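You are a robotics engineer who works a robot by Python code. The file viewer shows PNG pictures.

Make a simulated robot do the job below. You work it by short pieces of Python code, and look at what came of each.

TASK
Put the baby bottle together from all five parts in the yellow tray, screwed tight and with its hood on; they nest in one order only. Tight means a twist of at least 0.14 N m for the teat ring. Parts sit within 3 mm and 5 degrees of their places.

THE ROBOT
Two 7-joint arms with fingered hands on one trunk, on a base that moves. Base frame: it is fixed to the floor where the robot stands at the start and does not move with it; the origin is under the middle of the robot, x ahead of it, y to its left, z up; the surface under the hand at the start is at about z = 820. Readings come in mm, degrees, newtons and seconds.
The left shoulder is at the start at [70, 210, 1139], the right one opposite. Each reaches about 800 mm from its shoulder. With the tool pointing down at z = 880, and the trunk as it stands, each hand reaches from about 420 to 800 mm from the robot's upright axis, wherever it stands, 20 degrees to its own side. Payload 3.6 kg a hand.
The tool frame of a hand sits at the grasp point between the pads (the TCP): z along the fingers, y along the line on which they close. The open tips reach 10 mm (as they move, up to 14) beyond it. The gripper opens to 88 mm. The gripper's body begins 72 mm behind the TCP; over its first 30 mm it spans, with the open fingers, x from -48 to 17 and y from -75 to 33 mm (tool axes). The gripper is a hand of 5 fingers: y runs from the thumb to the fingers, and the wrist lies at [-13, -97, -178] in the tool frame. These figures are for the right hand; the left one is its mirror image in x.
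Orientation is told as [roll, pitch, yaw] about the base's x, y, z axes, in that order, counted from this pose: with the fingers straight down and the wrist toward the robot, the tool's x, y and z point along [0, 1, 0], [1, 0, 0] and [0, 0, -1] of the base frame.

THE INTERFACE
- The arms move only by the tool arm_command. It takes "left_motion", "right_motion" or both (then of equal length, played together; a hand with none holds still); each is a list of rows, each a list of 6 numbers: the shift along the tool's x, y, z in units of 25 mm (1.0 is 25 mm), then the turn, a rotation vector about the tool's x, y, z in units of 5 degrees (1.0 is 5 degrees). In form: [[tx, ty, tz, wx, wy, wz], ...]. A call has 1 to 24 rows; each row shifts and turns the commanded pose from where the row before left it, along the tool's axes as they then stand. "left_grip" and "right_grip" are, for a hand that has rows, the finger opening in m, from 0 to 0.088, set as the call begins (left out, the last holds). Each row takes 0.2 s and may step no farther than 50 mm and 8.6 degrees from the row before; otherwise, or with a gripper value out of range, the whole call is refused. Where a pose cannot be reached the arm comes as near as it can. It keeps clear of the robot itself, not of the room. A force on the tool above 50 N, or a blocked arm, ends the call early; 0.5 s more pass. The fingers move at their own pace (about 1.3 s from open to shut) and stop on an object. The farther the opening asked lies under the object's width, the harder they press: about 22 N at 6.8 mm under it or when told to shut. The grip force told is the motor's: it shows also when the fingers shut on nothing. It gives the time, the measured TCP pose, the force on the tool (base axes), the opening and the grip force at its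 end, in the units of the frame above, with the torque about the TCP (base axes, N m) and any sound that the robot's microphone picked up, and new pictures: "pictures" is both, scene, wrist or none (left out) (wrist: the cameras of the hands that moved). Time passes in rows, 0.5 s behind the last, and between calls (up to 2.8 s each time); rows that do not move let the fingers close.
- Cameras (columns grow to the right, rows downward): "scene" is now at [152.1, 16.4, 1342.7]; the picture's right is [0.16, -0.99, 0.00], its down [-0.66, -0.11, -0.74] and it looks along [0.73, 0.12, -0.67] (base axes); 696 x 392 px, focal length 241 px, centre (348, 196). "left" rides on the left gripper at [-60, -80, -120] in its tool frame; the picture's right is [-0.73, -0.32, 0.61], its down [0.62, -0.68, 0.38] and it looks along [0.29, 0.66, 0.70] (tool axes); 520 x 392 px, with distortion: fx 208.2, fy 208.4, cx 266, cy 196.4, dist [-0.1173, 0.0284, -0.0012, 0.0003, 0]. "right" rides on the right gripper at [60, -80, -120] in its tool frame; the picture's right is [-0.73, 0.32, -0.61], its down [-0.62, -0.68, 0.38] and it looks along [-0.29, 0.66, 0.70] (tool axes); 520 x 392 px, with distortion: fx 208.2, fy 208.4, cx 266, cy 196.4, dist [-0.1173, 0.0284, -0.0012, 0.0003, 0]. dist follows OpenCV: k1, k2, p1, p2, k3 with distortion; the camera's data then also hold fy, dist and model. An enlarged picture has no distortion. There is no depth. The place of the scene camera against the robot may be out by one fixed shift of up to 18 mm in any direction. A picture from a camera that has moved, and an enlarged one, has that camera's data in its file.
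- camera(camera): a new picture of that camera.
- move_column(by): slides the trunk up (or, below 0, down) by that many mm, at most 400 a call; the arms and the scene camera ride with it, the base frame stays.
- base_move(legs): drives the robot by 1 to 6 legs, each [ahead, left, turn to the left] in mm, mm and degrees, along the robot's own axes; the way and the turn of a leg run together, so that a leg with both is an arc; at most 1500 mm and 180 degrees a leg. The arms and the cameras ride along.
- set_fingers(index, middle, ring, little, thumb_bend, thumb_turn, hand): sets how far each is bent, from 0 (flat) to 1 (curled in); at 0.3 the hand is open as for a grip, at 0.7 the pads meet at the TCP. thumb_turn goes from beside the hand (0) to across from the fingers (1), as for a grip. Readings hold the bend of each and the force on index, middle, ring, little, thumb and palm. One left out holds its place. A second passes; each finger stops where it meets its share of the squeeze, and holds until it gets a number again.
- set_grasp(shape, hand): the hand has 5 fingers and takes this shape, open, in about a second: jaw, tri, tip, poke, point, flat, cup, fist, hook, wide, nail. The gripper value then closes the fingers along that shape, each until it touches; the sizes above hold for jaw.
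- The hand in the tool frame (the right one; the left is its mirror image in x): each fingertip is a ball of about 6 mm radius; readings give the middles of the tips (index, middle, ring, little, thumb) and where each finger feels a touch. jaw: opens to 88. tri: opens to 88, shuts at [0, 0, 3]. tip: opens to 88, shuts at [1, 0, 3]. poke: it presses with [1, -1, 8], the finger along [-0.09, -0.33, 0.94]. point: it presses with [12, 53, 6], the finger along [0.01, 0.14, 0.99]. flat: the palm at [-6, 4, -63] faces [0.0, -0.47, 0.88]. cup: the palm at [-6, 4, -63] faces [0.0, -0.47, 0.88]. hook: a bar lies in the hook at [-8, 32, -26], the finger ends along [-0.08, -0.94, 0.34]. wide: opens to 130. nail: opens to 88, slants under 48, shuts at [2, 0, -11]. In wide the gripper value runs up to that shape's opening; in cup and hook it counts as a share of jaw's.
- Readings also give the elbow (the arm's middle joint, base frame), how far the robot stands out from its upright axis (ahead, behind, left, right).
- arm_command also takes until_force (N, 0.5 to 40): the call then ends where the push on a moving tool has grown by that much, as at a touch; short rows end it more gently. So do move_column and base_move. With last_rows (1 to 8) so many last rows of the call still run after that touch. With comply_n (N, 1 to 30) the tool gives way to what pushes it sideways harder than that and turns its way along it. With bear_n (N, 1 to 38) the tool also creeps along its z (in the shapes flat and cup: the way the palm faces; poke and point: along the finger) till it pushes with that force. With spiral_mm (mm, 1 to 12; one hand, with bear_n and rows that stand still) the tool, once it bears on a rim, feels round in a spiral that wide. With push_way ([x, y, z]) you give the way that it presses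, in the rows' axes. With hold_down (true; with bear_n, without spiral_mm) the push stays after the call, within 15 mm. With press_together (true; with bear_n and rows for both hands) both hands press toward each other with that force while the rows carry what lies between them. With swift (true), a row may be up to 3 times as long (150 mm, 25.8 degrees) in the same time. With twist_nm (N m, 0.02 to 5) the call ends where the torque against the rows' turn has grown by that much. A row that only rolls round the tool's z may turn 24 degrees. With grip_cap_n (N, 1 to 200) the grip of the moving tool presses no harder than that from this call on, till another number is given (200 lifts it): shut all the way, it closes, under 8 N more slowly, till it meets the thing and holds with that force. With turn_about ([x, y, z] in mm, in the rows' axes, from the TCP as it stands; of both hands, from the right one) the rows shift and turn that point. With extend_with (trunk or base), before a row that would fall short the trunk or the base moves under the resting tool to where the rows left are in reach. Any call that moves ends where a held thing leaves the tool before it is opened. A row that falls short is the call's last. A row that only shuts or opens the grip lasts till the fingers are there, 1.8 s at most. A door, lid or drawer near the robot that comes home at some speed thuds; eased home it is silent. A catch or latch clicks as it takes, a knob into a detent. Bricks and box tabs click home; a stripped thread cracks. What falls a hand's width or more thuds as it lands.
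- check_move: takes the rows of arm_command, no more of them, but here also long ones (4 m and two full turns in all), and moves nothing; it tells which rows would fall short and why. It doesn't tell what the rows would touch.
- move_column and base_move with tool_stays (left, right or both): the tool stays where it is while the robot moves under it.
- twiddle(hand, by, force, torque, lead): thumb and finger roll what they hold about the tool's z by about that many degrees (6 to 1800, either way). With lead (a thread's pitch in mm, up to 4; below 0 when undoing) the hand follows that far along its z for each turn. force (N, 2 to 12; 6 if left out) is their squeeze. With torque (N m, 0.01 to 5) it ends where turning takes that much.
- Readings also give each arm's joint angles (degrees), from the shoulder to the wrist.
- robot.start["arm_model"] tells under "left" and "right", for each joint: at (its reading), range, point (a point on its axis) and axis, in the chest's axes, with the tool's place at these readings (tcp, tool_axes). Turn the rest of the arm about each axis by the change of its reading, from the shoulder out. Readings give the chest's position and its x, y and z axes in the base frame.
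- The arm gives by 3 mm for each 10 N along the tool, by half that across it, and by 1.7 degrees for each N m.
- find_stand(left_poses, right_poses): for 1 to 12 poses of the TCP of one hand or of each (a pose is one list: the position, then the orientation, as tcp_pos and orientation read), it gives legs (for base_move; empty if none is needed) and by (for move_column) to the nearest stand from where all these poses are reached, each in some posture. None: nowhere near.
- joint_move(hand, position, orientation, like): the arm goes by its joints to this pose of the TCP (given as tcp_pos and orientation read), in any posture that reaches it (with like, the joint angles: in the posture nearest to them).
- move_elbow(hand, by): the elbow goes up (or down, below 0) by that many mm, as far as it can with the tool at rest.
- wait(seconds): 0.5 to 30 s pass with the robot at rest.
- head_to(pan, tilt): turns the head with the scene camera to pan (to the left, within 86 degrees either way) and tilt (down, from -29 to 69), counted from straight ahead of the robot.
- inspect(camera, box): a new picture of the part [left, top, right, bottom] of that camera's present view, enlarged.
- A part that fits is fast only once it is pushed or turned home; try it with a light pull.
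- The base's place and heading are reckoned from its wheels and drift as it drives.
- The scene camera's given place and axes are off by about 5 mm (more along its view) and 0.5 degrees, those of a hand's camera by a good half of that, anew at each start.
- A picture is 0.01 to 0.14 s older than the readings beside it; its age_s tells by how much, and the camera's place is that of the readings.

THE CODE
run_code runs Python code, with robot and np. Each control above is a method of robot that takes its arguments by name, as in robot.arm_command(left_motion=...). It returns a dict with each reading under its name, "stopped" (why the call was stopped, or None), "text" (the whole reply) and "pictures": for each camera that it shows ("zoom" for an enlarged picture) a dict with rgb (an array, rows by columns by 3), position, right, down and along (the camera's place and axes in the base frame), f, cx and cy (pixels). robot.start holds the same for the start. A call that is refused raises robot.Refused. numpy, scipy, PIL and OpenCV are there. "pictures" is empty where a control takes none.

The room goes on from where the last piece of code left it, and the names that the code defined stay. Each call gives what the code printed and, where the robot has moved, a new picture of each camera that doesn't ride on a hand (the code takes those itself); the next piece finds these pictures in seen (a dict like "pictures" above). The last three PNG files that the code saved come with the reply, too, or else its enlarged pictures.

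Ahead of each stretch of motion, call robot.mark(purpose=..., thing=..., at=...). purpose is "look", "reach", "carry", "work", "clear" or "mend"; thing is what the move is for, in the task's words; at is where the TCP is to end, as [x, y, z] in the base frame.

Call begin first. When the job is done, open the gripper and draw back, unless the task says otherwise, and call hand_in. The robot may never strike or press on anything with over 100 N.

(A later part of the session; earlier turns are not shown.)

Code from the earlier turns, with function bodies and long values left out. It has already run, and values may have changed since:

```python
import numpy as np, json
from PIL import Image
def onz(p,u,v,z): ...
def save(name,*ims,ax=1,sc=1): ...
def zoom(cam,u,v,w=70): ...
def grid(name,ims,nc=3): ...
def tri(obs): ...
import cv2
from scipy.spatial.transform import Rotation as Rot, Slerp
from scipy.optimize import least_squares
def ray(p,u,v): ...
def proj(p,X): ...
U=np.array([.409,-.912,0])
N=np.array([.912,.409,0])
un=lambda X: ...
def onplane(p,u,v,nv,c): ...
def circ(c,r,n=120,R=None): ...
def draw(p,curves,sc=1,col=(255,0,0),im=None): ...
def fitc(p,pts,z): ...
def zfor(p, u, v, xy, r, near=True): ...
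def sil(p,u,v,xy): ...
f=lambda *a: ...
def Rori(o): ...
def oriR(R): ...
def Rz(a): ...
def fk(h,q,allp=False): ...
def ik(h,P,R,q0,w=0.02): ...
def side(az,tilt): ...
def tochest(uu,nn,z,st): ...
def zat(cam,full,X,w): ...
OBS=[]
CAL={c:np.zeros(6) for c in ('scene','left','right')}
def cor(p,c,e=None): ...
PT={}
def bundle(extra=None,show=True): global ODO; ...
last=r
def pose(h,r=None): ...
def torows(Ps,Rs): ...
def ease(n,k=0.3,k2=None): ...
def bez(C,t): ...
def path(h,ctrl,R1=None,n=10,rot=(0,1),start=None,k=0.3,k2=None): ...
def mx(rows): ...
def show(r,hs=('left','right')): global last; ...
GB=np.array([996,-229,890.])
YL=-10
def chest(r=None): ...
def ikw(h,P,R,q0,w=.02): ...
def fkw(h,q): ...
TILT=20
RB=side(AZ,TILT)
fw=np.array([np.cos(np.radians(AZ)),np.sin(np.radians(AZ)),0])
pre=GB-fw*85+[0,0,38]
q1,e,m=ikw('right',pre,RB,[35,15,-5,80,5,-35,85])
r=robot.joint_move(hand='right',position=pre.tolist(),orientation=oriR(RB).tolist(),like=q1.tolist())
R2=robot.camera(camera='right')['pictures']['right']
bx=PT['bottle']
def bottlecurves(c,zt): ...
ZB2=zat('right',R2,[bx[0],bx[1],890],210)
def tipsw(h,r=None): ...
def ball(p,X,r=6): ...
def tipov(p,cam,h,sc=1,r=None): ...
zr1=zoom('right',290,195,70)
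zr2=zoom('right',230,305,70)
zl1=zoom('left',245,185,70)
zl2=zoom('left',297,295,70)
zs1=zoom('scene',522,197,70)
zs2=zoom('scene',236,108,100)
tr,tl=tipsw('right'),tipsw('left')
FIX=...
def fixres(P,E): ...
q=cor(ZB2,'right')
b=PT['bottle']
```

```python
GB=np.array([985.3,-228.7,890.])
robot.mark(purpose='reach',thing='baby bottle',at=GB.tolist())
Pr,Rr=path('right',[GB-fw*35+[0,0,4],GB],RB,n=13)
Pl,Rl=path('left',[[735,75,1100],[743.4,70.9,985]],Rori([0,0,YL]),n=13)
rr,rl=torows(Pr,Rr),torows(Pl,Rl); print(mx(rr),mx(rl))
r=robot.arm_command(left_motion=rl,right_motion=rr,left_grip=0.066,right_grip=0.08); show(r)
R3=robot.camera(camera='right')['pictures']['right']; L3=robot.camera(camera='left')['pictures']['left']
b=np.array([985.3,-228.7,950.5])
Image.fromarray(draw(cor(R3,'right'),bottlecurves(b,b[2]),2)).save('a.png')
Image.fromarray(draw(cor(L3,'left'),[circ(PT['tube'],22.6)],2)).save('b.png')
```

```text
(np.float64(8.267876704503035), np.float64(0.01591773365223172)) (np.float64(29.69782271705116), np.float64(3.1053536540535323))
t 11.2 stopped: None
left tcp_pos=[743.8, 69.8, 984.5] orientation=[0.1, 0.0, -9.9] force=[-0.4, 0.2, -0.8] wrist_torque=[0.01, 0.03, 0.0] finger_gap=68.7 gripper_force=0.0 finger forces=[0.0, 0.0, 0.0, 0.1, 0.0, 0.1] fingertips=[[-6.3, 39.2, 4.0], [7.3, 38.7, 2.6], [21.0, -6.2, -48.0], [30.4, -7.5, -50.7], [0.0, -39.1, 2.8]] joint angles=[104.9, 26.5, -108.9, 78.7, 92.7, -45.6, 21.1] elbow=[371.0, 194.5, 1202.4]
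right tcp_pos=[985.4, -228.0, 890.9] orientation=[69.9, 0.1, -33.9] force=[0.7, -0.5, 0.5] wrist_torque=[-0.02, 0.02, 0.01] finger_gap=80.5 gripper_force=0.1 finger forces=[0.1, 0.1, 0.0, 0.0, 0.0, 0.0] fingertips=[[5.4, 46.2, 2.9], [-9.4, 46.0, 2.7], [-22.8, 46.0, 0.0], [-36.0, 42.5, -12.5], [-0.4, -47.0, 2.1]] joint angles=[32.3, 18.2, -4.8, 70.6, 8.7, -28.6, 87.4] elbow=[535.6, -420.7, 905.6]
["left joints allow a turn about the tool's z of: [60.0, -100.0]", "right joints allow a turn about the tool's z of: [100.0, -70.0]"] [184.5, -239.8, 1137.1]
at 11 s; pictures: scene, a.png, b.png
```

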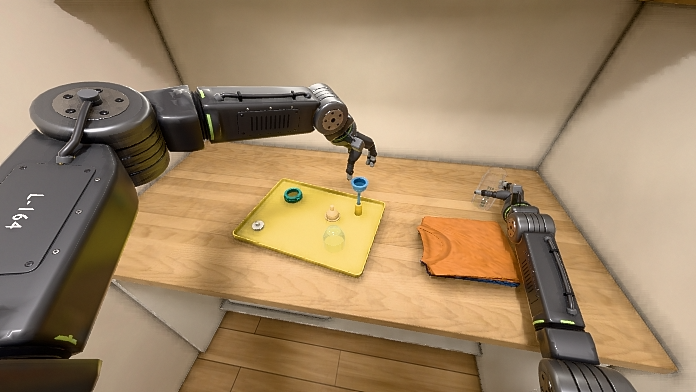

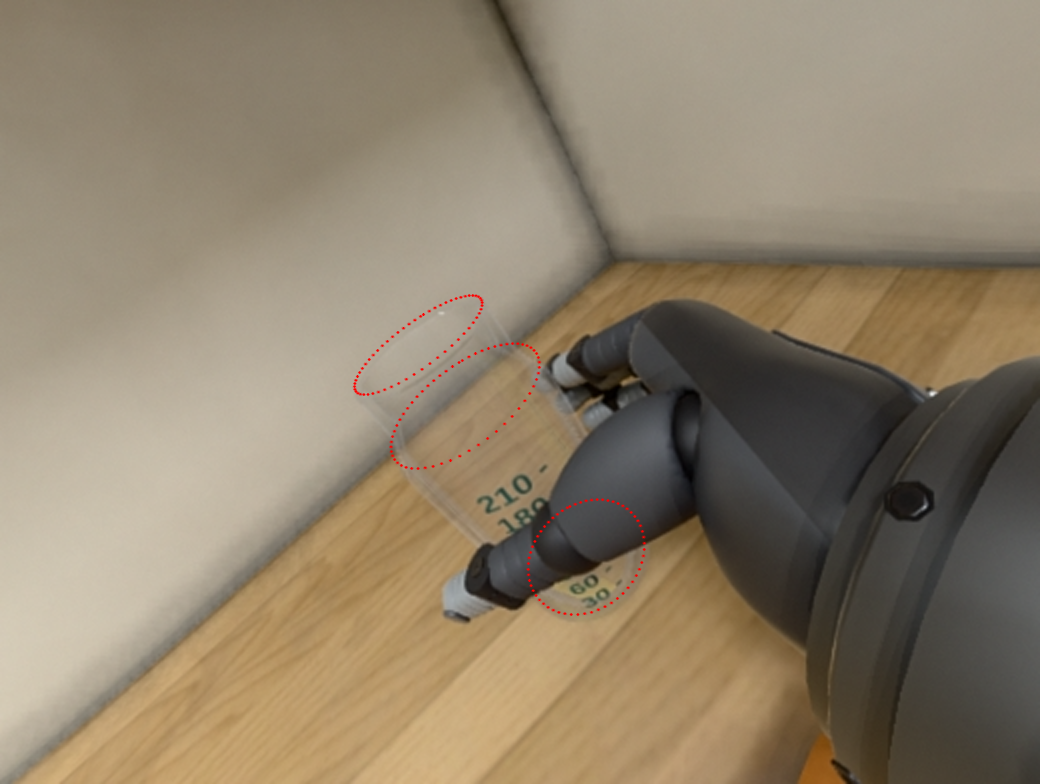

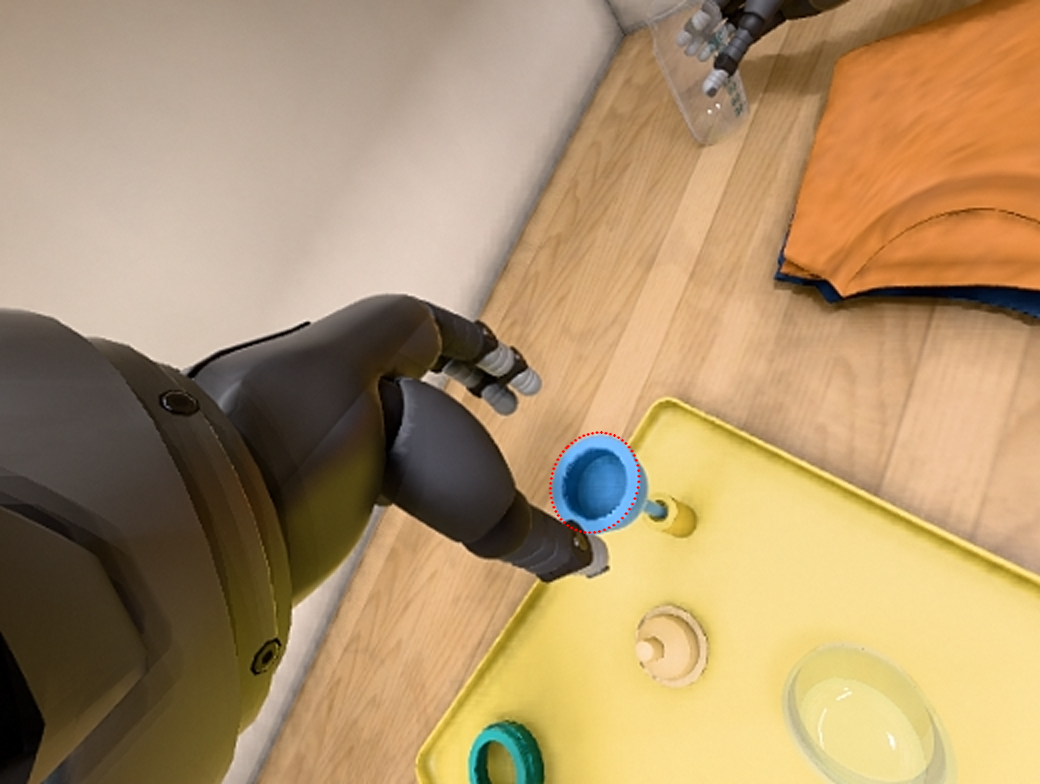

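```python
ZB3=zoom('right',225,190,130); ZB3b=zoom('right',280,275,130)
r=robot.arm_command(right_motion=[[0]*6],right_grip=0.0); show(r,['right'])
print(r['text'])
ZB4=zoom('right',225,190,130); ZB4b=zoom('right',280,275,130)
grid('a.png',[ZB3,ZB4,ZB3b,ZB4b],2)
```

```text
t 12.9 stopped: None
right tcp_pos=[985.4, -228.0, 890.9] orientation=[69.8, 0.2, -34.0] force=[0.2, -0.6, -0.2] wrist_torque=[-0.04, -0.03, 0.02] finger_gap=53.8 gripper_force=21.9 finger forces=[3.7, 2.3, 1.2, 0.1, 7.2, 0.1] fingertips=[[4.8, 33.2, 4.0], [-8.9, 32.3, 3.6], [-22.6, 31.7, -0.2], [-36.0, 29.1, -9.8], [1.2, -33.3, 3.5]] joint angles=[32.3, 18.2, -4.8, 70.6, 8.7, -28.6, 87.4] elbow=[535.6, -420.7, 905.6]
["right joints allow a turn about the tool's z of: [100.0, -70.0]"] [184.5, -239.8, 1137.1]
time_s: 12.9
left_tcp_pos: [743.7, 69.9, 984.7]
left_orientation: [0.1, 0.0, -9.9]
left_force: [-1.0, 0.6, -0.3]
left_mean force: [0.06, -0.1, -0.08]
left_wrist_torque: [0.01, -0.03, -0.04]
left_finger_gap: 68.7
left_gripper_force: 0.1
left_shape: tri
left_bend: [0.4, 0.4, 0.95, 0.96, 0.39, 0.99]
left_finger forces: [0.1, 0.1, 0.0, 0.1, 0.1, 0.0]
left_fingertips: [[-6.3, 39.2, 4.0], [7.3, 38.7, 2.6], [21.0, -6.2, -48.0], [30.4, -7.5, -50.7], [0.0, -39.1, 2.8]]
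left_joint angles: [104.9, 26.5, -108.9, 78.7, 92.7, -45.6, 21.1]
left_elbow: [371.0, 194.5, 1202.4]
right_tcp_pos: [985.4, -228.0, 890.9]
right_orientation: [69.8, 0.2, -34.0]
right_force: [0.2, -0.6, -0.2]
right_mean force: [-0.06, 0.13, 0.12]
right_wrist_torque: [-0.04, -0.03, 0.02]
right_finger_gap: 53.8
right_gripper_force: 21.9
right_shape: jaw
right_bend: [0.46, 0.46, 0.47, 0.51, 0.46, 0.99]
right_finger forces: [3.7, 2.3, 1.2, 0.1, 7.2, 0.1]
right_fingertips: [[4.8, 33.2, 4.0], [-8.9, 32.3, 3.6], [-22.6, 31.7, -0.2], [-36.0, 29.1, -9.8], [1.2, -33.3, 3.5]]
right_touch: [[4.8, 28.9, 3.0], [-8.4, 28.4, 4.2], [-23.6, 26.7, 0.1], -, [-0.5, -29.7, 1.1]]
right_joint angles: [32.3, 18.2, -4.8, 70.6, 8.7, -28.6, 87.4]
right_elbow: [535.6, -420.7, 905.6]
right joints allow a turn about the tool's z of: [100.0, -70.0]
trunk travel left (down, up): [-675.0, 265.0]
robot x, y, heading: [181.8, -241.2, 23.8]
stands out: [772.0, 267.0, 397.0, 382.0]
chest position: [184.5, -239.8, 1137.1]
chest axes: [[0.915, 0.4035, -0.0035], [-0.4035, 0.915, 0.0003], [0.0033, 0.0011, 1.0]]
head pan, tilt: [9.1, 41.8]
at 13 s; pictures: scene, a.png
```

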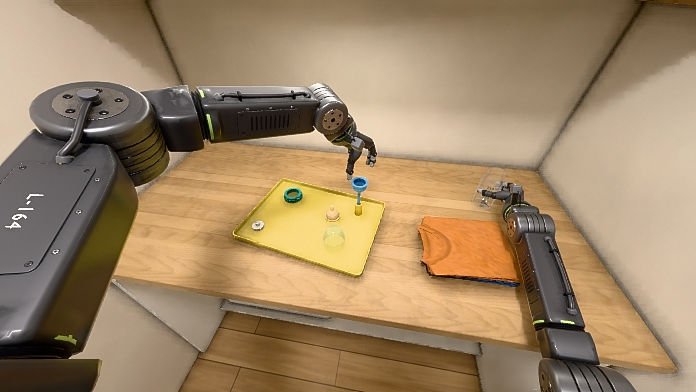

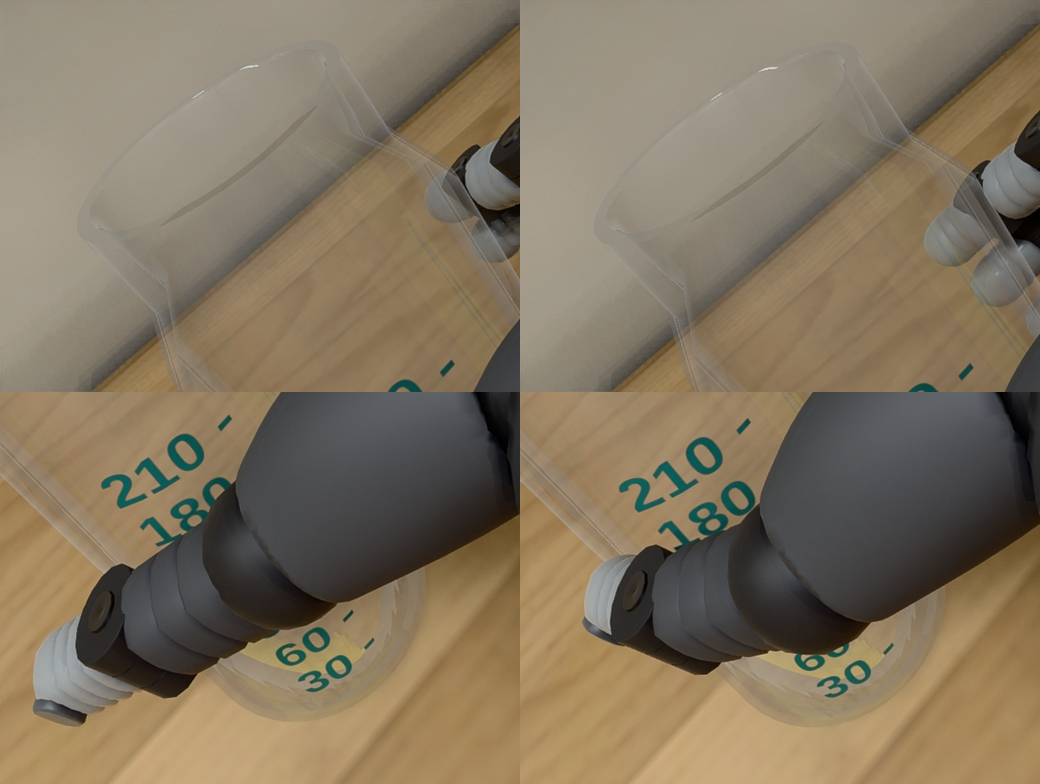

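```python
L3=robot.camera(camera='left')['pictures']['left']
ZL3=dict(tube=zoom('left',308,243,110),teat=zoom('left',335,322,70),hood=zoom('left',433,355,110),ring=zoom('left',253,376,70))
grid('a.png',list(ZL3.values()),2)
zs=zat('scene',seen['scene'],[743,71,945],100); save('b.png',zs['rgb'],sc=1.5)
```

```text
at 13 s; pictures: a.png, b.png
```

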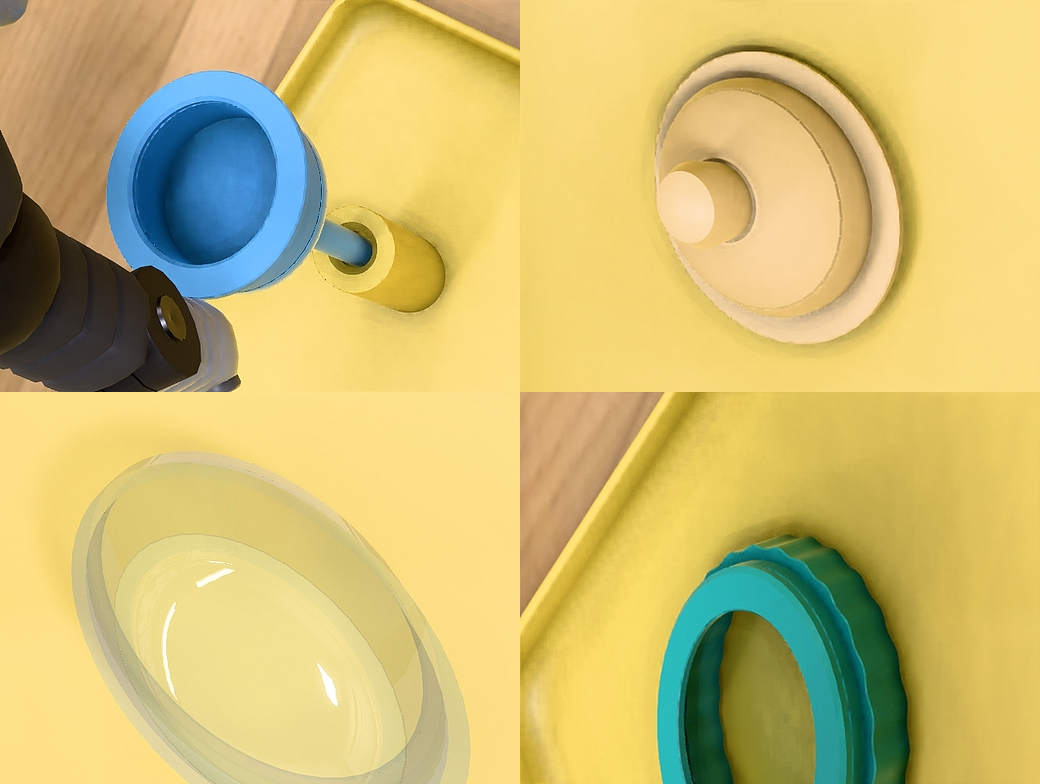

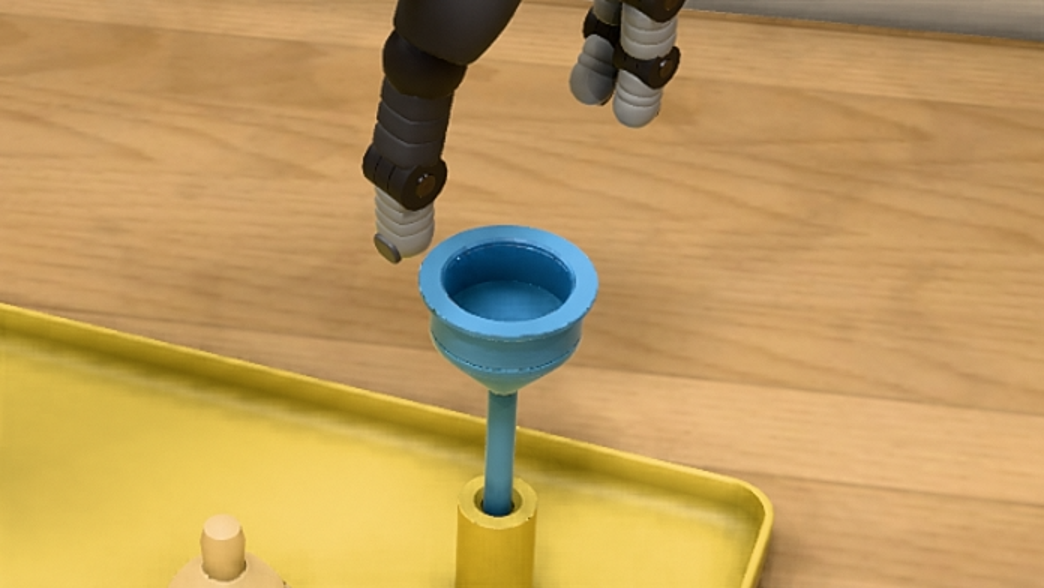

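```python
OBS+= [('tube','left',1,ZL3['tube'],207,183),('teat','left',1,ZL3['teat'],166,204),('tube','scene',1,zs,509/1.5,280/1.5)]
tl=tipsw('left'); FIX+=[('scene',zs,tl[0],637/1.5,105/1.5),('scene',zs,tl[1],591/1.5,83/1.5)]
bundle(fixres)
q=cor(ZL3['tube'],'left'); t=PT['tube']
f('flange',fitc(q,[(107,190),(307,175),(213,70),(200,297),(135,112),(282,255)],t[2]),'hole',fitc(q,[(133,188),(276,180),(210,102),(200,264)],t[2]))
f('floor',zfor(q,163,200,t[:2],16.5,False),zfor(q,185,140,t[:2],16.5,False))
SP=U*330+N*515+[0,0,890.9]; RS=side(72,TILT); print(SP)
P0,_=pose('right'); d=SP-P0
Pr,Rr=path('right',[P0+[0,0,110],P0+d*.15+[0,0,85],P0+d*.9+[0,0,95],SP+[0,0,95],SP+[0,0,5]],RS,n=20,rot=(.1,.9))
for P in Pr: f(un(P))
rr=torows(Pr,Rr); print(mx(rr)); print(robot.check_move(right_motion=rr)['text'])
```

```text
scene [-5.21, 5.34, -1.32, 0.12, 0.76, 0.07]
left [-2.73, 2.03, -4.89, -0.09, 0.36, 0.15]
right [0.7, 0.3, 1.73, 0.13, -0.18, -0.16]
odo [-2.5  6.9  0.8] cost 38.85626115582118
bottle [ 984.8 -227.7  949.5] +- [1.9 0.7 1.2]
ring [691.8 276.5 848.2] +- [1.8 1.8 2.1]
teat [691.7 126.2 871.5] +- [1.5 1.2 2. ]
tube [743.1  70.8 944.9] +- [1.7 0.9 1.7]
white [548.7 274.6 849.6] +- [1.5 2.  2.6]
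[('ring', 's', 0, [0.8, 0.8]), ('ring', 'l', 0, [-0.9, -0.4]), ('teat', 's', 0, [1.7, 0.6]), ('tube', 's', 0, [1.8, 0.8]), ('tube', 'l', 0, [-0.6, 1.0]), ('white', 's', 0, [1.7, 1.1]), ('white', 's', 1, [-1.2, -1.1]), ('ring', 's', 1, [-2.4, -0.6]), ('bottle', 's', 1, [-1.2, 0.2]), ('ring', 'l', 1, [1.0, -0.1]), ('tube', 'l', 1, [0.9, 0.2])]
Traceback (most recent call last):
  File "code23", line 6, in <module>
    f('flange',fitc(q,[(107,190),(307,175),(213,70),(200,297),(135,112),(282,255)],t[2]),'hole',fitc(q,[(133,188),(276,180),(210,102),(200,264)],t[2]))
    ~^^^^^^^^^^^^^^^^^^^^^^^^^^^^^^^^^^^^^^^^^^^^^^^^^^^^^^^^^^^^^^^^^^^^^^^^^^^^^^^^^^^^^^^^^^^^^^^^^^^^^^^^^^^^^^^^^^^^^^^^^^^^^^^^^^^^^^^^^^^^^^^^^^
  File "code7", line 26, in <lambda>
    f=lambda *a:print(*[np.round(x,1) if not isinstance(x,str) else x for x in a])
                        ~~~~~~~~^^^^^
ValueError: setting an array element with a sequence. The requested array has an inhomogeneous shape after 1 dimensions. The detected shape was (3,) + inhomogeneous part.
at 13 s; pictures: none, as the robot has not moved
```

```python
def _r(x):
    if isinstance(x,str): return x
    if isinstance(x,(tuple,list)): return [_r(y) for y in x]
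    return np.round(x,1).tolist()
def f(*a): print(*[_r(x) for x in a])
q=cor(ZL3['tube'],'left'); t=PT['tube']
f('flange',fitc(q,[(107,190),(307,175),(213,70),(200,297),(135,112),(282,255)],t[2]),'hole',fitc(q,[(133,188),(276,180),(210,102),(200,264)],t[2]))
f('floor',zfor(q,163,200,t[:2],16.5,False),zfor(q,185,140,t[:2],16.5,False))
SP=U*330+N*515+[0,0,890.9]; RS=side(72,TILT); print(SP)
P0,_=pose('right'); d=SP-P0
Pr,Rr=path('right',[P0+[0,0,110],P0+d*.15+[0,0,85],P0+d*.9+[0,0,95],SP+[0,0,95],SP+[0,0,5]],RS,n=20,rot=(.1,.9))
f([un(P) for P in Pr])
rr=torows(Pr,Rr); print(mx(rr)); print(robot.check_move(right_motion=rr)['text'])
c1=cor(seen['scene'],'scene')
for uv in [(360,277),(386,203)]: f('tray',un(onz(c1,*uv,840)))
for uv in [(431,276),(421,261),(418,230),(425,217)]: f('cloth',un(onz(c1,*uv,850)))
for uv in [(58,264),(680,374)]: f('table',un(onz(c1,*uv,828)))
```

```text
flange [[744.0, 71.5], 22.5, 0.2] hole [[743.7, 71.7], 16.0, 0.0]
floor 934.0 934.0
[604.6 -90.3 890.9]
[[611.0, 805.4, 890.9], [610.8, 805.3, 899.5], [609.8, 804.2, 915.1], [605.1, 799.4, 935.7], [592.7, 786.6, 954.5], [574.3, 767.6, 966.1], [554.1, 746.7, 972.4], [533.6, 725.4, 976.0], [512.9, 704.0, 978.1], [492.2, 682.6, 979.1], [471.5, 661.2, 979.4], [450.8, 639.8, 979.0], [430.1, 618.3, 977.8], [409.4, 597.0, 975.7], [388.8, 575.7, 972.2], [368.6, 554.7, 966.3], [349.8, 535.4, 956.2], [336.3, 521.4, 939.2], [330.9, 515.8, 919.4], [329.8, 514.6, 904.2], [329.7, 514.5, 895.9]]
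(np.float64(29.817045453181017), np.float64(1.1945261277403454))
every row is in reach
right fingertips at the last pose, as now bent (base frame): [[637.0, -95.0, 895.0], [635.0, -100.0, 883.0], [631.0, -107.0, 870.0], [625.0, -120.0, 861.0], [574.0, -77.0, 892.0]]
tray [266.7, 497.7, 840.0]
tray [318.7, 749.9, 840.0]
cloth [422.5, 517.3, 850.0]
cloth [403.7, 553.2, 850.0]
cloth [403.6, 648.0, 850.0]
cloth [426.3, 698.5, 850.0]
table [-450.5, 433.7, 828.0]
table [840.4, 401.7, 828.0]
at 13 s; pictures: scene
```

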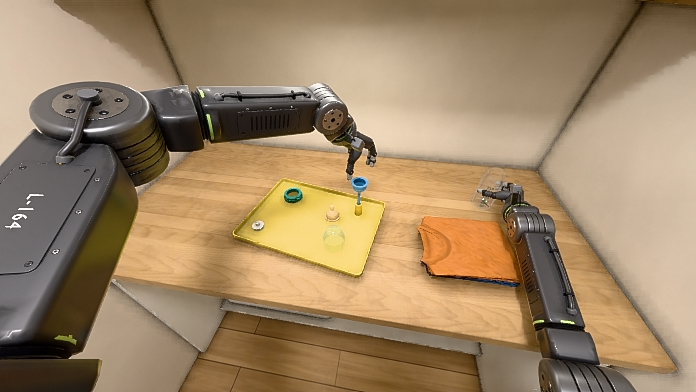

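```python
SP=U*328+N*508+[0,0,890.9]
robot.mark(purpose='carry',thing='baby bottle',at=SP.tolist())
P0,_=pose('right'); d=SP-P0
Pr,Rr=path('right',[P0+[0,0,100],P0+d*.15+[0,0,75],P0+d*.9+[0,0,85],SP+[0,0,90],SP+[0,0,5]],RS,n=20,rot=(.1,.9))
r=robot.arm_command(right_motion=torows(Pr,Rr)); show(r,['right'])
ZB5=zoom('right',225,190,130); ZB5b=zoom('right',280,275,130)
grid('a.png',[ZB4,ZB5,ZB4b,ZB5b],2)
```

```text
t 17.6 stopped: None
right tcp_pos=[598.6, -91.2, 892.0] orientation=[70.0, -0.3, -17.8] force=[0.2, 1.0, -0.7] wrist_torque=[-0.03, 0.01, 0.01] finger_gap=46.7 gripper_force=22.6 finger forces=[11.2, 7.1, 3.0, 0.1, 21.2, 0.0] fingertips=[[4.7, 30.6, 3.4], [-8.9, 32.3, 3.6], [-22.6, 31.7, -0.2], [-35.6, 27.4, -9.9], [0.3, -32.8, 3.9]] joint angles=[-11.3, 12.1, -34.1, 132.6, -32.3, -50.0, 110.7] elbow=[318.0, -464.9, 836.9]
["right joints allow a turn about the tool's z of: [40.0, -330.0]"] [184.2, -240.5, 1139.3]
at 18 s; pictures: scene, a.png
```

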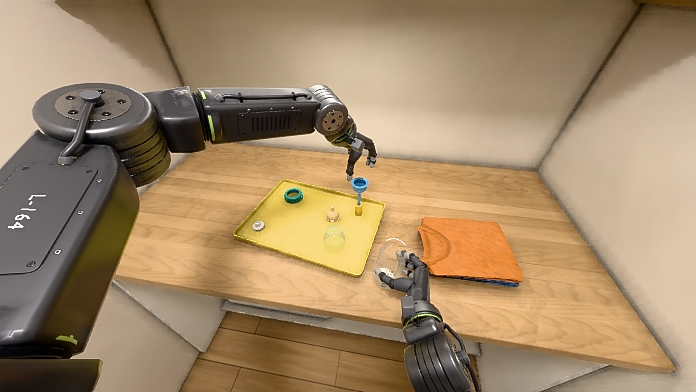

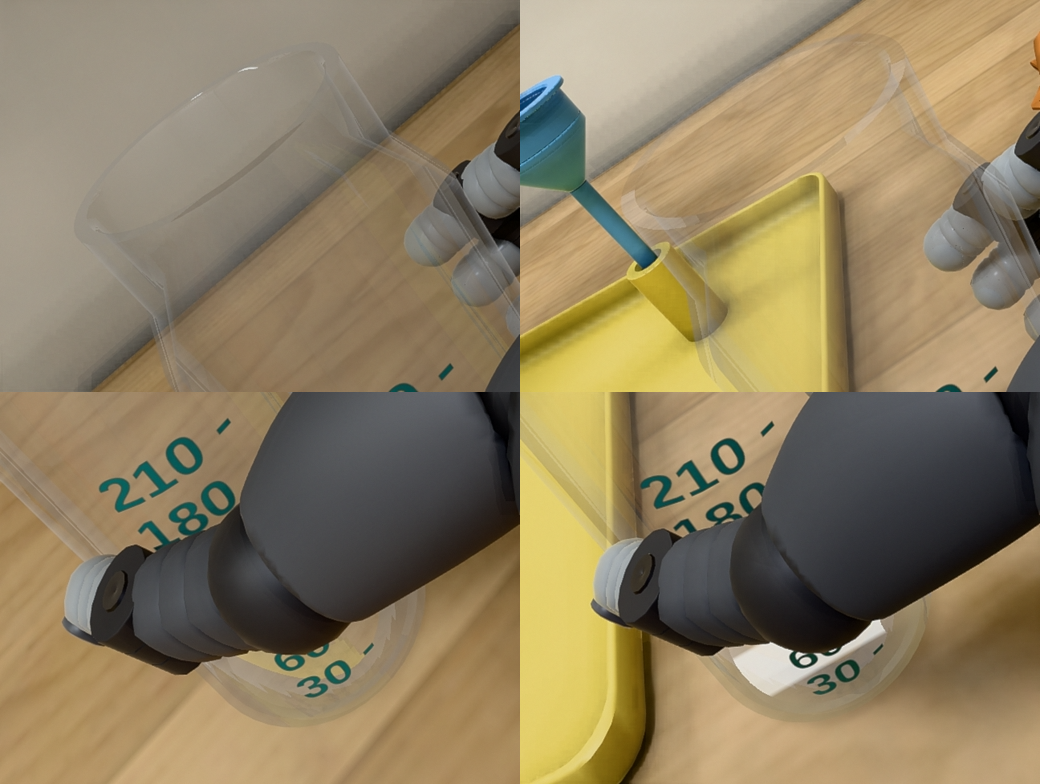

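```python
S5=seen['scene']; R5=robot.camera(camera='right')['pictures']['right']; L5=robot.camera(camera='left')['pictures']['left']
print(proj(L5,[598,-91,950]),proj(L5,[598,-91,830]))
zs5=zat('scene',S5,[598,-91,895],110)
za=zoom('right',222,178,90); zb=zoom('right',290,290,80)
def enh(p,k=2.0):
    im=p['rgb'].astype(np.float32); bl=cv2.GaussianBlur(im,(0,0),8); q=dict(p); q['rgb']=np.clip(im+k*(im-bl),0,255).astype(np.uint8); return q
save('a.png',enh(zs5,1)['rgb'],sc=2); save('b.png',enh(za)['rgb'],sc=2); save('c.png',enh(zb)['rgb'],sc=2)
```

```text
[[6332.3  297.7]] [[702.2 275.6]]
at 18 s; pictures: a.png, b.png, c.png
```

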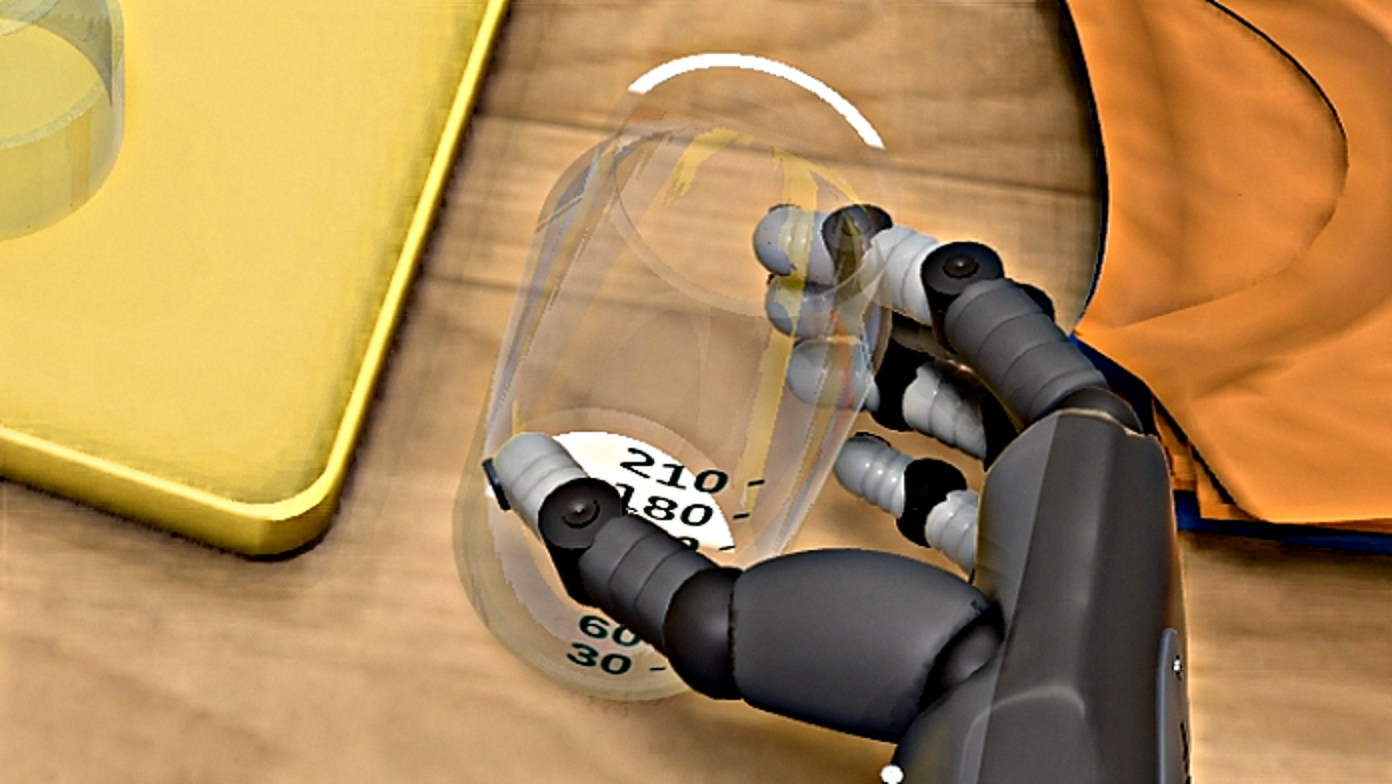

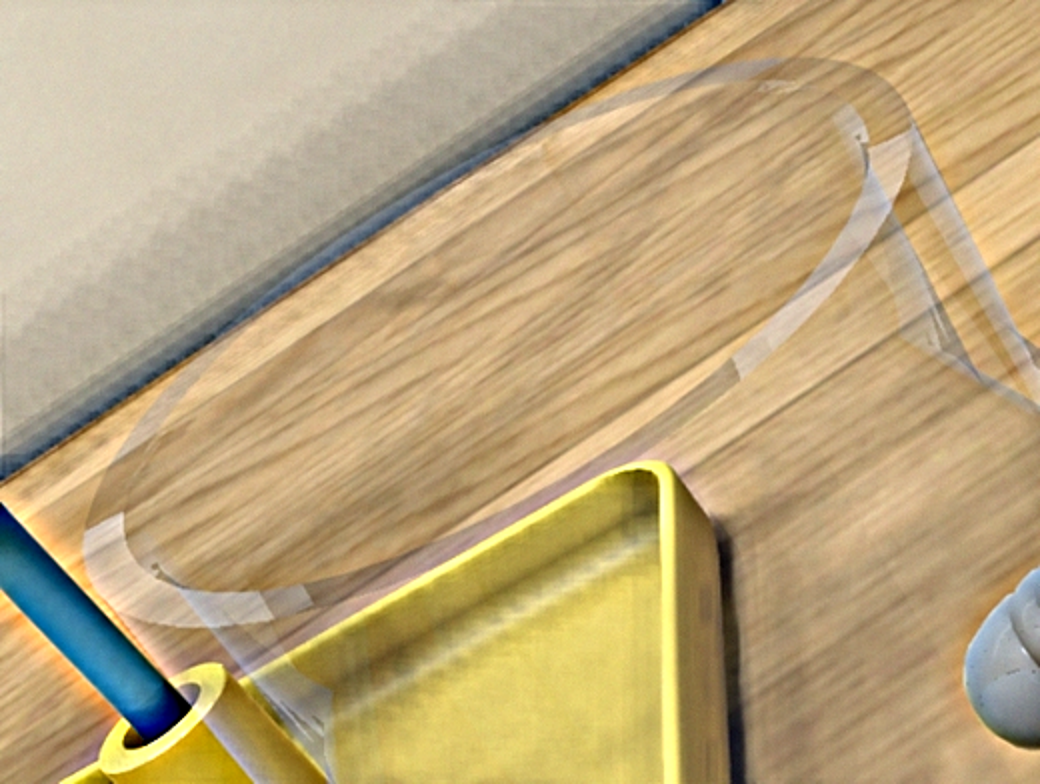

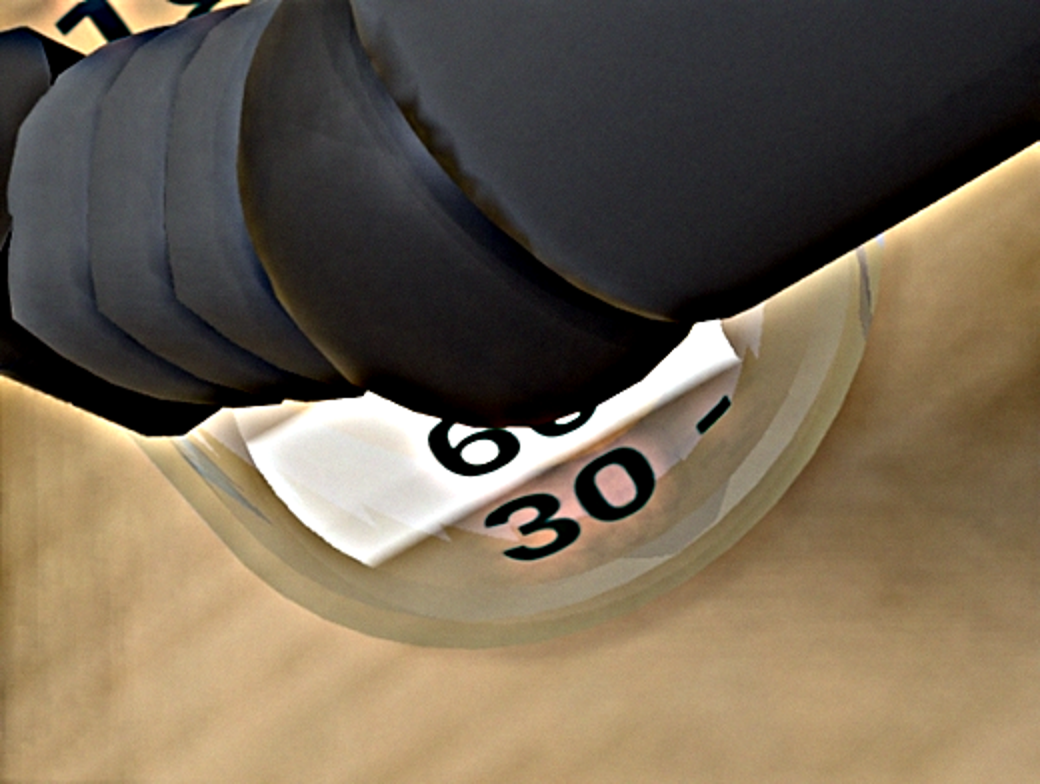

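```python
def axR(a,b):
    n=np.array([a,b,1.]); n/=np.linalg.norm(n); v=np.cross([0,0,1.],n); s_=np.linalg.norm(v)
    return Rot.from_rotvec(v/(s_+1e-12)*np.arcsin(s_)).as_matrix()
def cdist(q,pts,c,r,R=None):
    C=proj(q,circ(c,r,721,R)); pts=np.array(pts,float); cen=proj(q,c)[0]
    D=np.linalg.norm(pts[:,None]-C[None,:-1],axis=2); i=D.argmin(1); t=C[i+1]-C[i-1+(i==0)*(-1)]; t/=np.linalg.norm(t,axis=1)[:,None]
    n=np.c_[t[:,1],-t[:,0]]; n*=np.sign(((C[i]-cen)*n).sum(1))[:,None]
    return ((pts-C[i])*n).sum(1)*((np.array(c)-q['position'])@q['along'])/q['f']
top5=np.array([(83,545),(100,480),(150,400),(200,350),(600,103),(700,68),(790,58),(870,72),(912,115),(905,180),(830,295),(741,380),(312,610),(273,618),(200,627),(130,620),(95,590)])/2
in5=np.array([(124,513),(130,545),(160,577),(260,590),(305,583),(733,355),(800,287),(866,170),(868,140)])/2
bot5=np.array([(250,575),(350,632),(480,648),(600,630),(700,580),(790,490),(850,385)])/2
top3=np.array([(78,220),(100,178),(170,112),(250,59),(310,40),(337,50),(340,70),(85,238)])
bot3=np.array([(240,311),(295,330),(360,315),(405,273),(425,208)])
sc5=np.array([(628,88),(680,59),(730,53),(800,70),(850,103),(886,147)])/2
sb5=np.array([(455,560),(485,630),(550,683),(620,700),(680,692)])/2
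def res(x):
    rt,ri,H,rb=x[:4]; c3=x[4:7]; c5=x[7:10]; R=axR(*x[10:12]); n=R[:,2]
    return np.r_[cdist(cor(za,'right'),top5,c5,rt,R)/.2,cdist(cor(za,'right'),in5,c5,ri,R)/.2,cdist(cor(zb,'right'),bot5,c5-n*H,rb,R)/.2,
      cdist(cor(ZB3,'right'),top3,c3,rt)/.3,cdist(cor(ZB3b,'right'),bot3,c3-[0,0,H],rb)/.3,(c3-[985.1,-228.3,950])/1.5,
      cdist(cor(zs5,'scene'),sc5,c5,rt,R)/2,cdist(cor(zs5,'scene'),sb5,c5-n*H,rb,R)/2]
s_=least_squares(res,[23,20.5,120,28.5,985,-228,950,602,-95,951,0,0],x_scale=[1]*10+[.01,.01],diff_step=None); x=s_.x
f(x[:4],x[4:7],x[7:10],np.degrees(x[10:12]),s_.cost); print(s_.fun.round(1))
BT5=x[7:10].copy(); n5=axR(*x[10:12])[:,2]; BD=x[:4].copy()
P,R=pose('right'); f('top in tool',R.T@(BT5-P),'axis in tool',np.round(R.T@n5*100,1),'base',BT5-n5*122.5)
```

```text
[23.7, 21.3, 124.9, 28.7] [985.9, -228.1, 947.8] [598.0, -96.6, 949.7] [-1.3, -5.4] 13.9
[-0.5 -0.1  0.7  0.1 -0.7  0.5 -0.1 -0.2  0.5  0.1 -0.3 -0.4 -0.1 -0.3  0.   1.  -0.1  0.  -0.4 -0.1  0.3  0.3 -0.1 -0.2 -0.1  0.3  1.5 -0.2 -2.2
  0.   1.1  0.2  0.3 -0.  -0.  -0.5  0.7  0.1 -1.1  0.6 -0.2 -0.4 -1.2  0.9  1.2 -1.5  0.5  0.1 -1.4  1.2  0.7  0.4 -0.1 -0.5 -0.8  0.8  0.7  0.2
 -0.5 -0.8]
top in tool [52.4, 1.3, -24.7] axis in tool [90.2, 1.2, -43.2] base [600.8, -85.0, 827.8]
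at 18 s; pictures: none, as the robot has not moved
```

```python
P,R=pose('right'); B0=BT5-n5*122.5
rv=Rot.from_matrix(axR(n5[0]/n5[2],n5[1]/n5[2]).T).as_rotvec()
Ps=[];Rs=[]
for a,dz in [(0,0),(.25,0),(.55,.2),(.85,.5),(1,1),(1,2),(1,3),(1,4),(1,5),(1,6),(1,7),(1,8)]:
    Q=Rot.from_rotvec(rv*a).as_matrix(); Ps.append(B0+Q@(P-B0)-[0,0,dz]); Rs.append(Q@R)
robot.mark(purpose='carry',thing='baby bottle',at=Ps[6].tolist())
r=robot.arm_command(right_motion=torows(Ps,Rs),until_force=4); show(r,['right']); f(Ps[4],oriR(Rs[4]))
za6=zoom('right',222,178,90); zb6=zoom('right',290,290,80)
save('b.png',enh(za6)['rgb'],sc=2); save('c.png',enh(zb6)['rgb'],sc=2)
```

```text
t 20.1 stopped: stopped in row 10 (right hand): the force on the tool changed by as much as was asked; the commanded pose now lies on the row's line, as far along as the tool got
right tcp_pos=[598.4, -85.1, 888.4] orientation=[64.4, -0.6, -17.9] force=[0.3, -0.4, 0.2] wrist_torque=[-0.03, -0.03, 0.01] finger_gap=46.7 gripper_force=22.1 finger forces=[10.6, 7.3, 3.1, 0.0, 21.2, 0.0] fingertips=[[5.6, 31.0, 4.0], [-8.9, 32.3, 3.6], [-23.6, 31.1, 0.0], [-35.6, 27.4, -9.9], [0.3, -32.8, 3.9]] joint angles=[-6.9, 12.4, -36.9, 132.8, -30.8, -58.7, 107.3] elbow=[339.4, -457.1, 835.5]
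["right joints allow a turn about the tool's z of: [30.0, -330.0]", "stopped in row 10 (right hand): the force on the tool changed by as much as was asked; the commanded pose now lies on the row's line, as far along as the tool got"] [184.3, -240.4, 1139.2]
[600.1, -85.1, 891.3] [64.4, -0.7, -17.8]
at 20 s; pictures: scene, b.png, c.png
```

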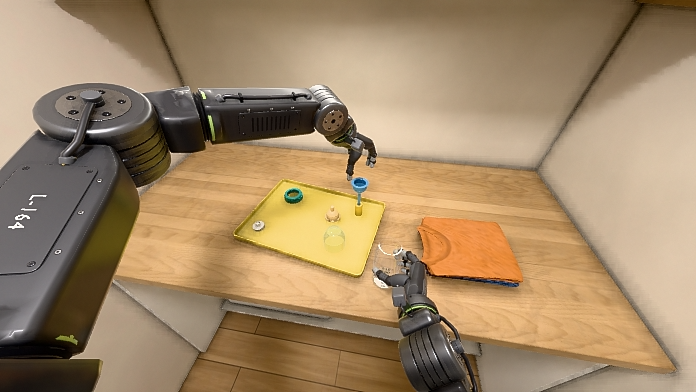

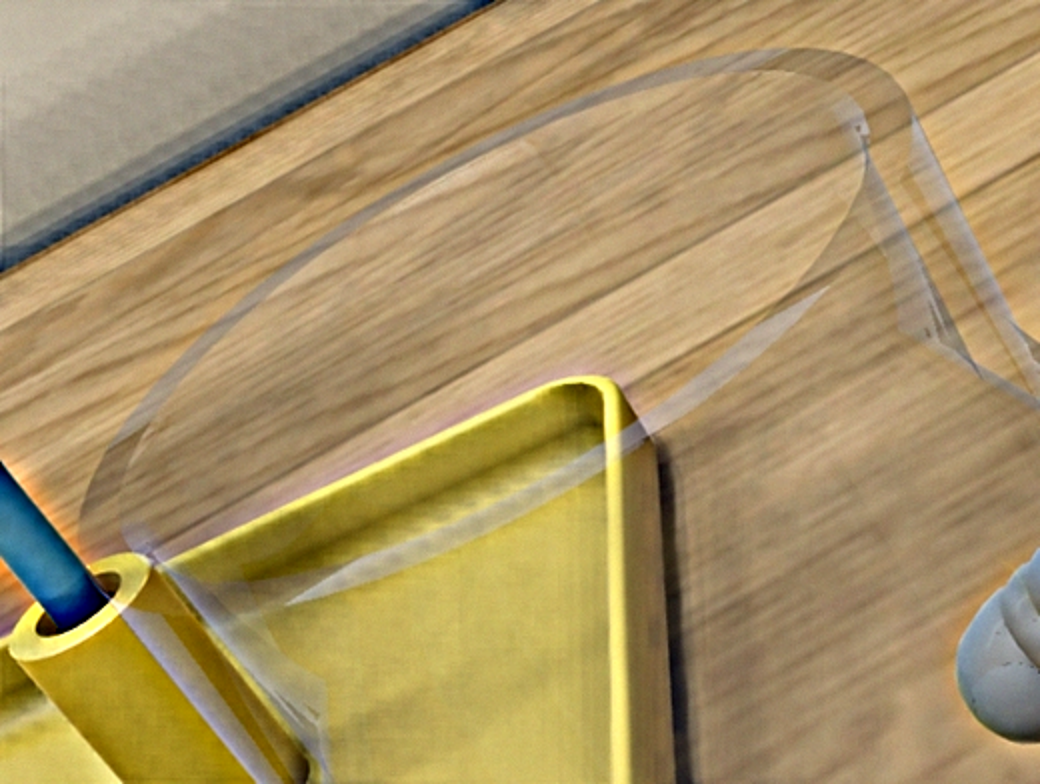

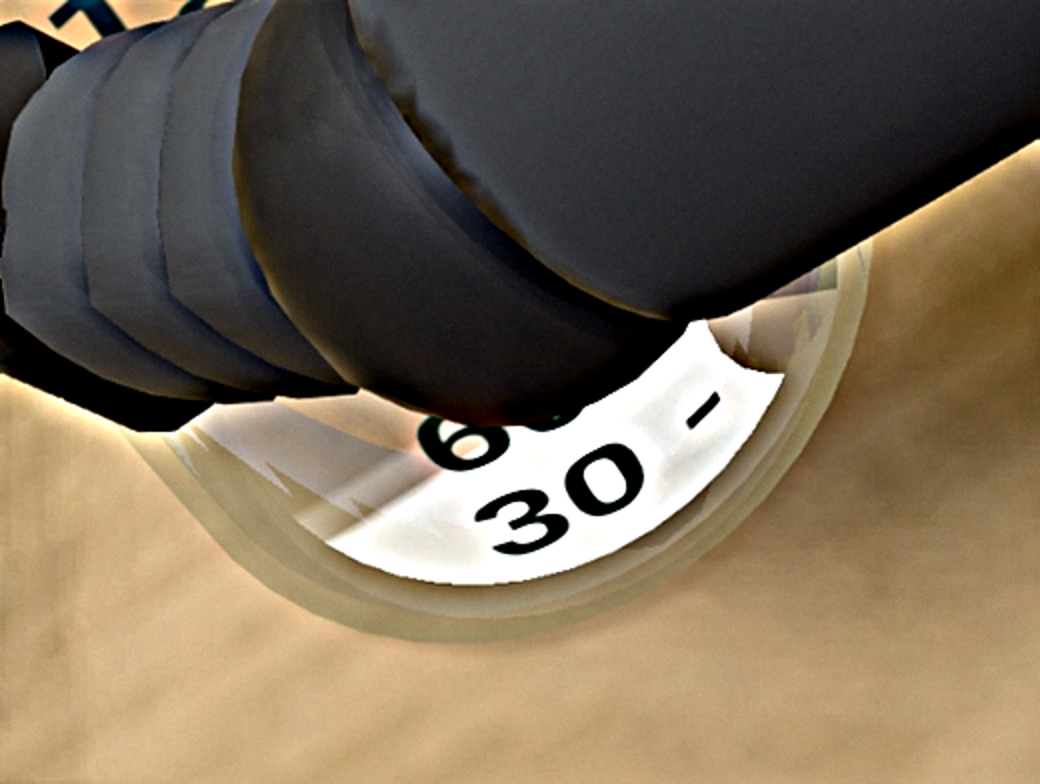

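```python
def fitbottle(za_,top,inn,zb_,bot,c0):
    rt,ri,H,rb=BD
    def res(x):
        c=x[:3]; R=axR(*x[3:5]); n=R[:,2]
        o=[cdist(cor(za_,'right'),np.array(top)/2,c,rt,R),cdist(cor(zb_,'right'),np.array(bot)/2,c-n*H,rb,R)]
        if inn: o.append(cdist(cor(za_,'right'),np.array(inn)/2,c,ri,R))
        return np.concatenate(o)
    s_=least_squares(res,np.r_[c0,0,0],x_scale=[1,1,1,.01,.01]); f('top',s_.x[:3],'tilt',np.degrees(s_.x[3:]),'rms',s_.fun.std()*10); return s_.x[:3],axR(*s_.x[3:5])[:,2]
BT,nB=fitbottle(za6,[(80,525),(110,447),(200,335),(350,218),(570,102),(700,59),(790,47),(870,62),(912,112),(655,433),(500,528),(330,597)],[(122,505),(138,432),(770,70),(835,90),(865,160),(830,245)],zb6,[(240,565),(340,625),(470,643),(600,620),(700,565),(790,470),(850,350)],[599,-85,946])
zs6=zat('scene',seen['scene'],[598,-87,895],110)
q=cor(zs6,'scene'); Image.fromarray(draw(enh(q,1),[circ(BT,BD[0]),circ(BT-nB*BD[2],BD[3])]+[ball(q,X) for X in tipsw('right')],2)).save('a.png')
```

```text
top [599.3, -85.6, 948.8] tilt [-0.1, -0.3] rms 1.2
at 20 s; pictures: a.png
```

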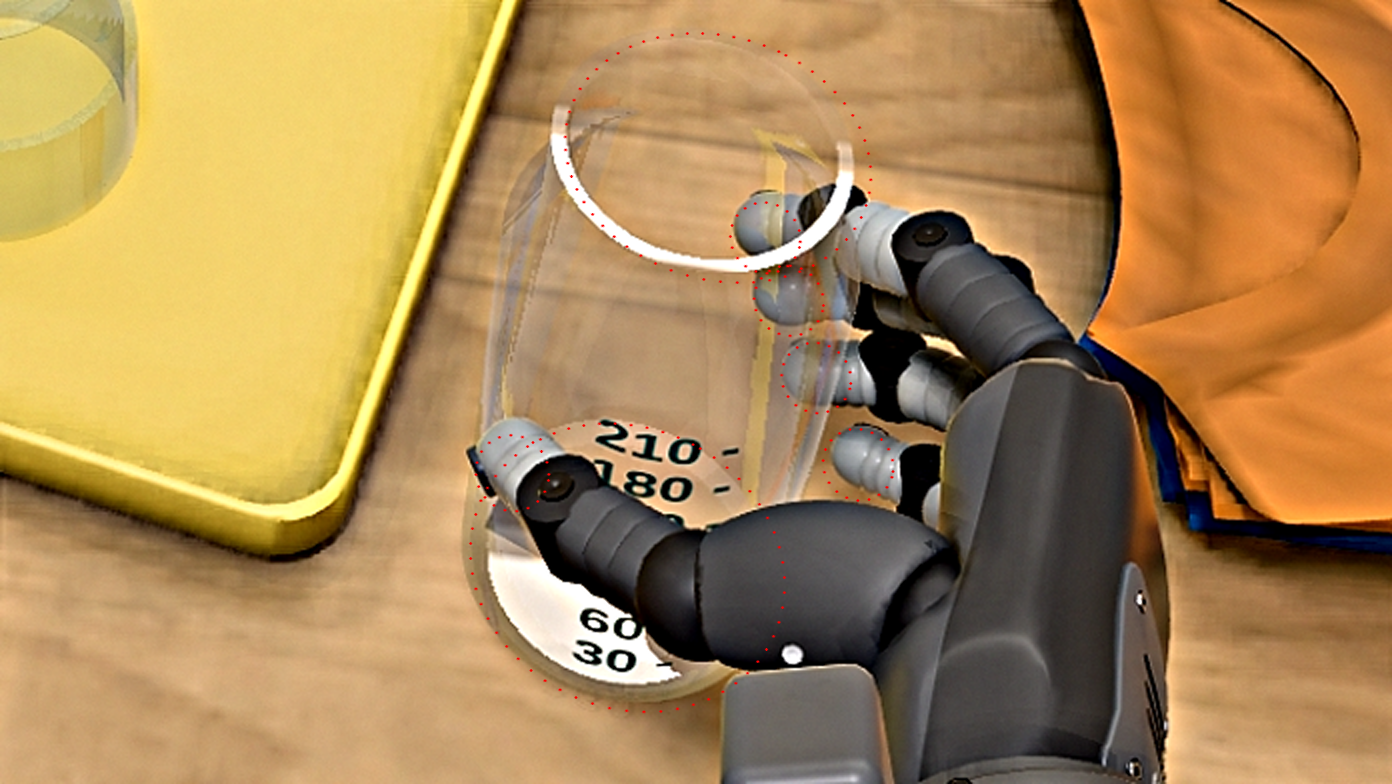

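```python
R6=robot.camera(camera='right')['pictures']['right']
PP=dict(white=[549,274,840],ring=[692,276,840],teat=[692,126,850],tube=[743,71,915],hood=[618,68,858])
print({n:proj(R6,X)[0] for n,X in PP.items()})
ZR6={n:zat('right',R6,PP[n],dict(tube=100,hood=100).get(n,64)) for n in PP}
grid('a.png',list(ZR6.values())+[R6])
```

```text
{'white': array([ 23.7, 346.2]), 'ring': array([ 96.8, 255.5]), 'teat': array([149.5, 235.4]), 'tube': array([162.6, 172.6]), 'hood': array([151.3, 268.6])}
at 20 s; pictures: a.png
```

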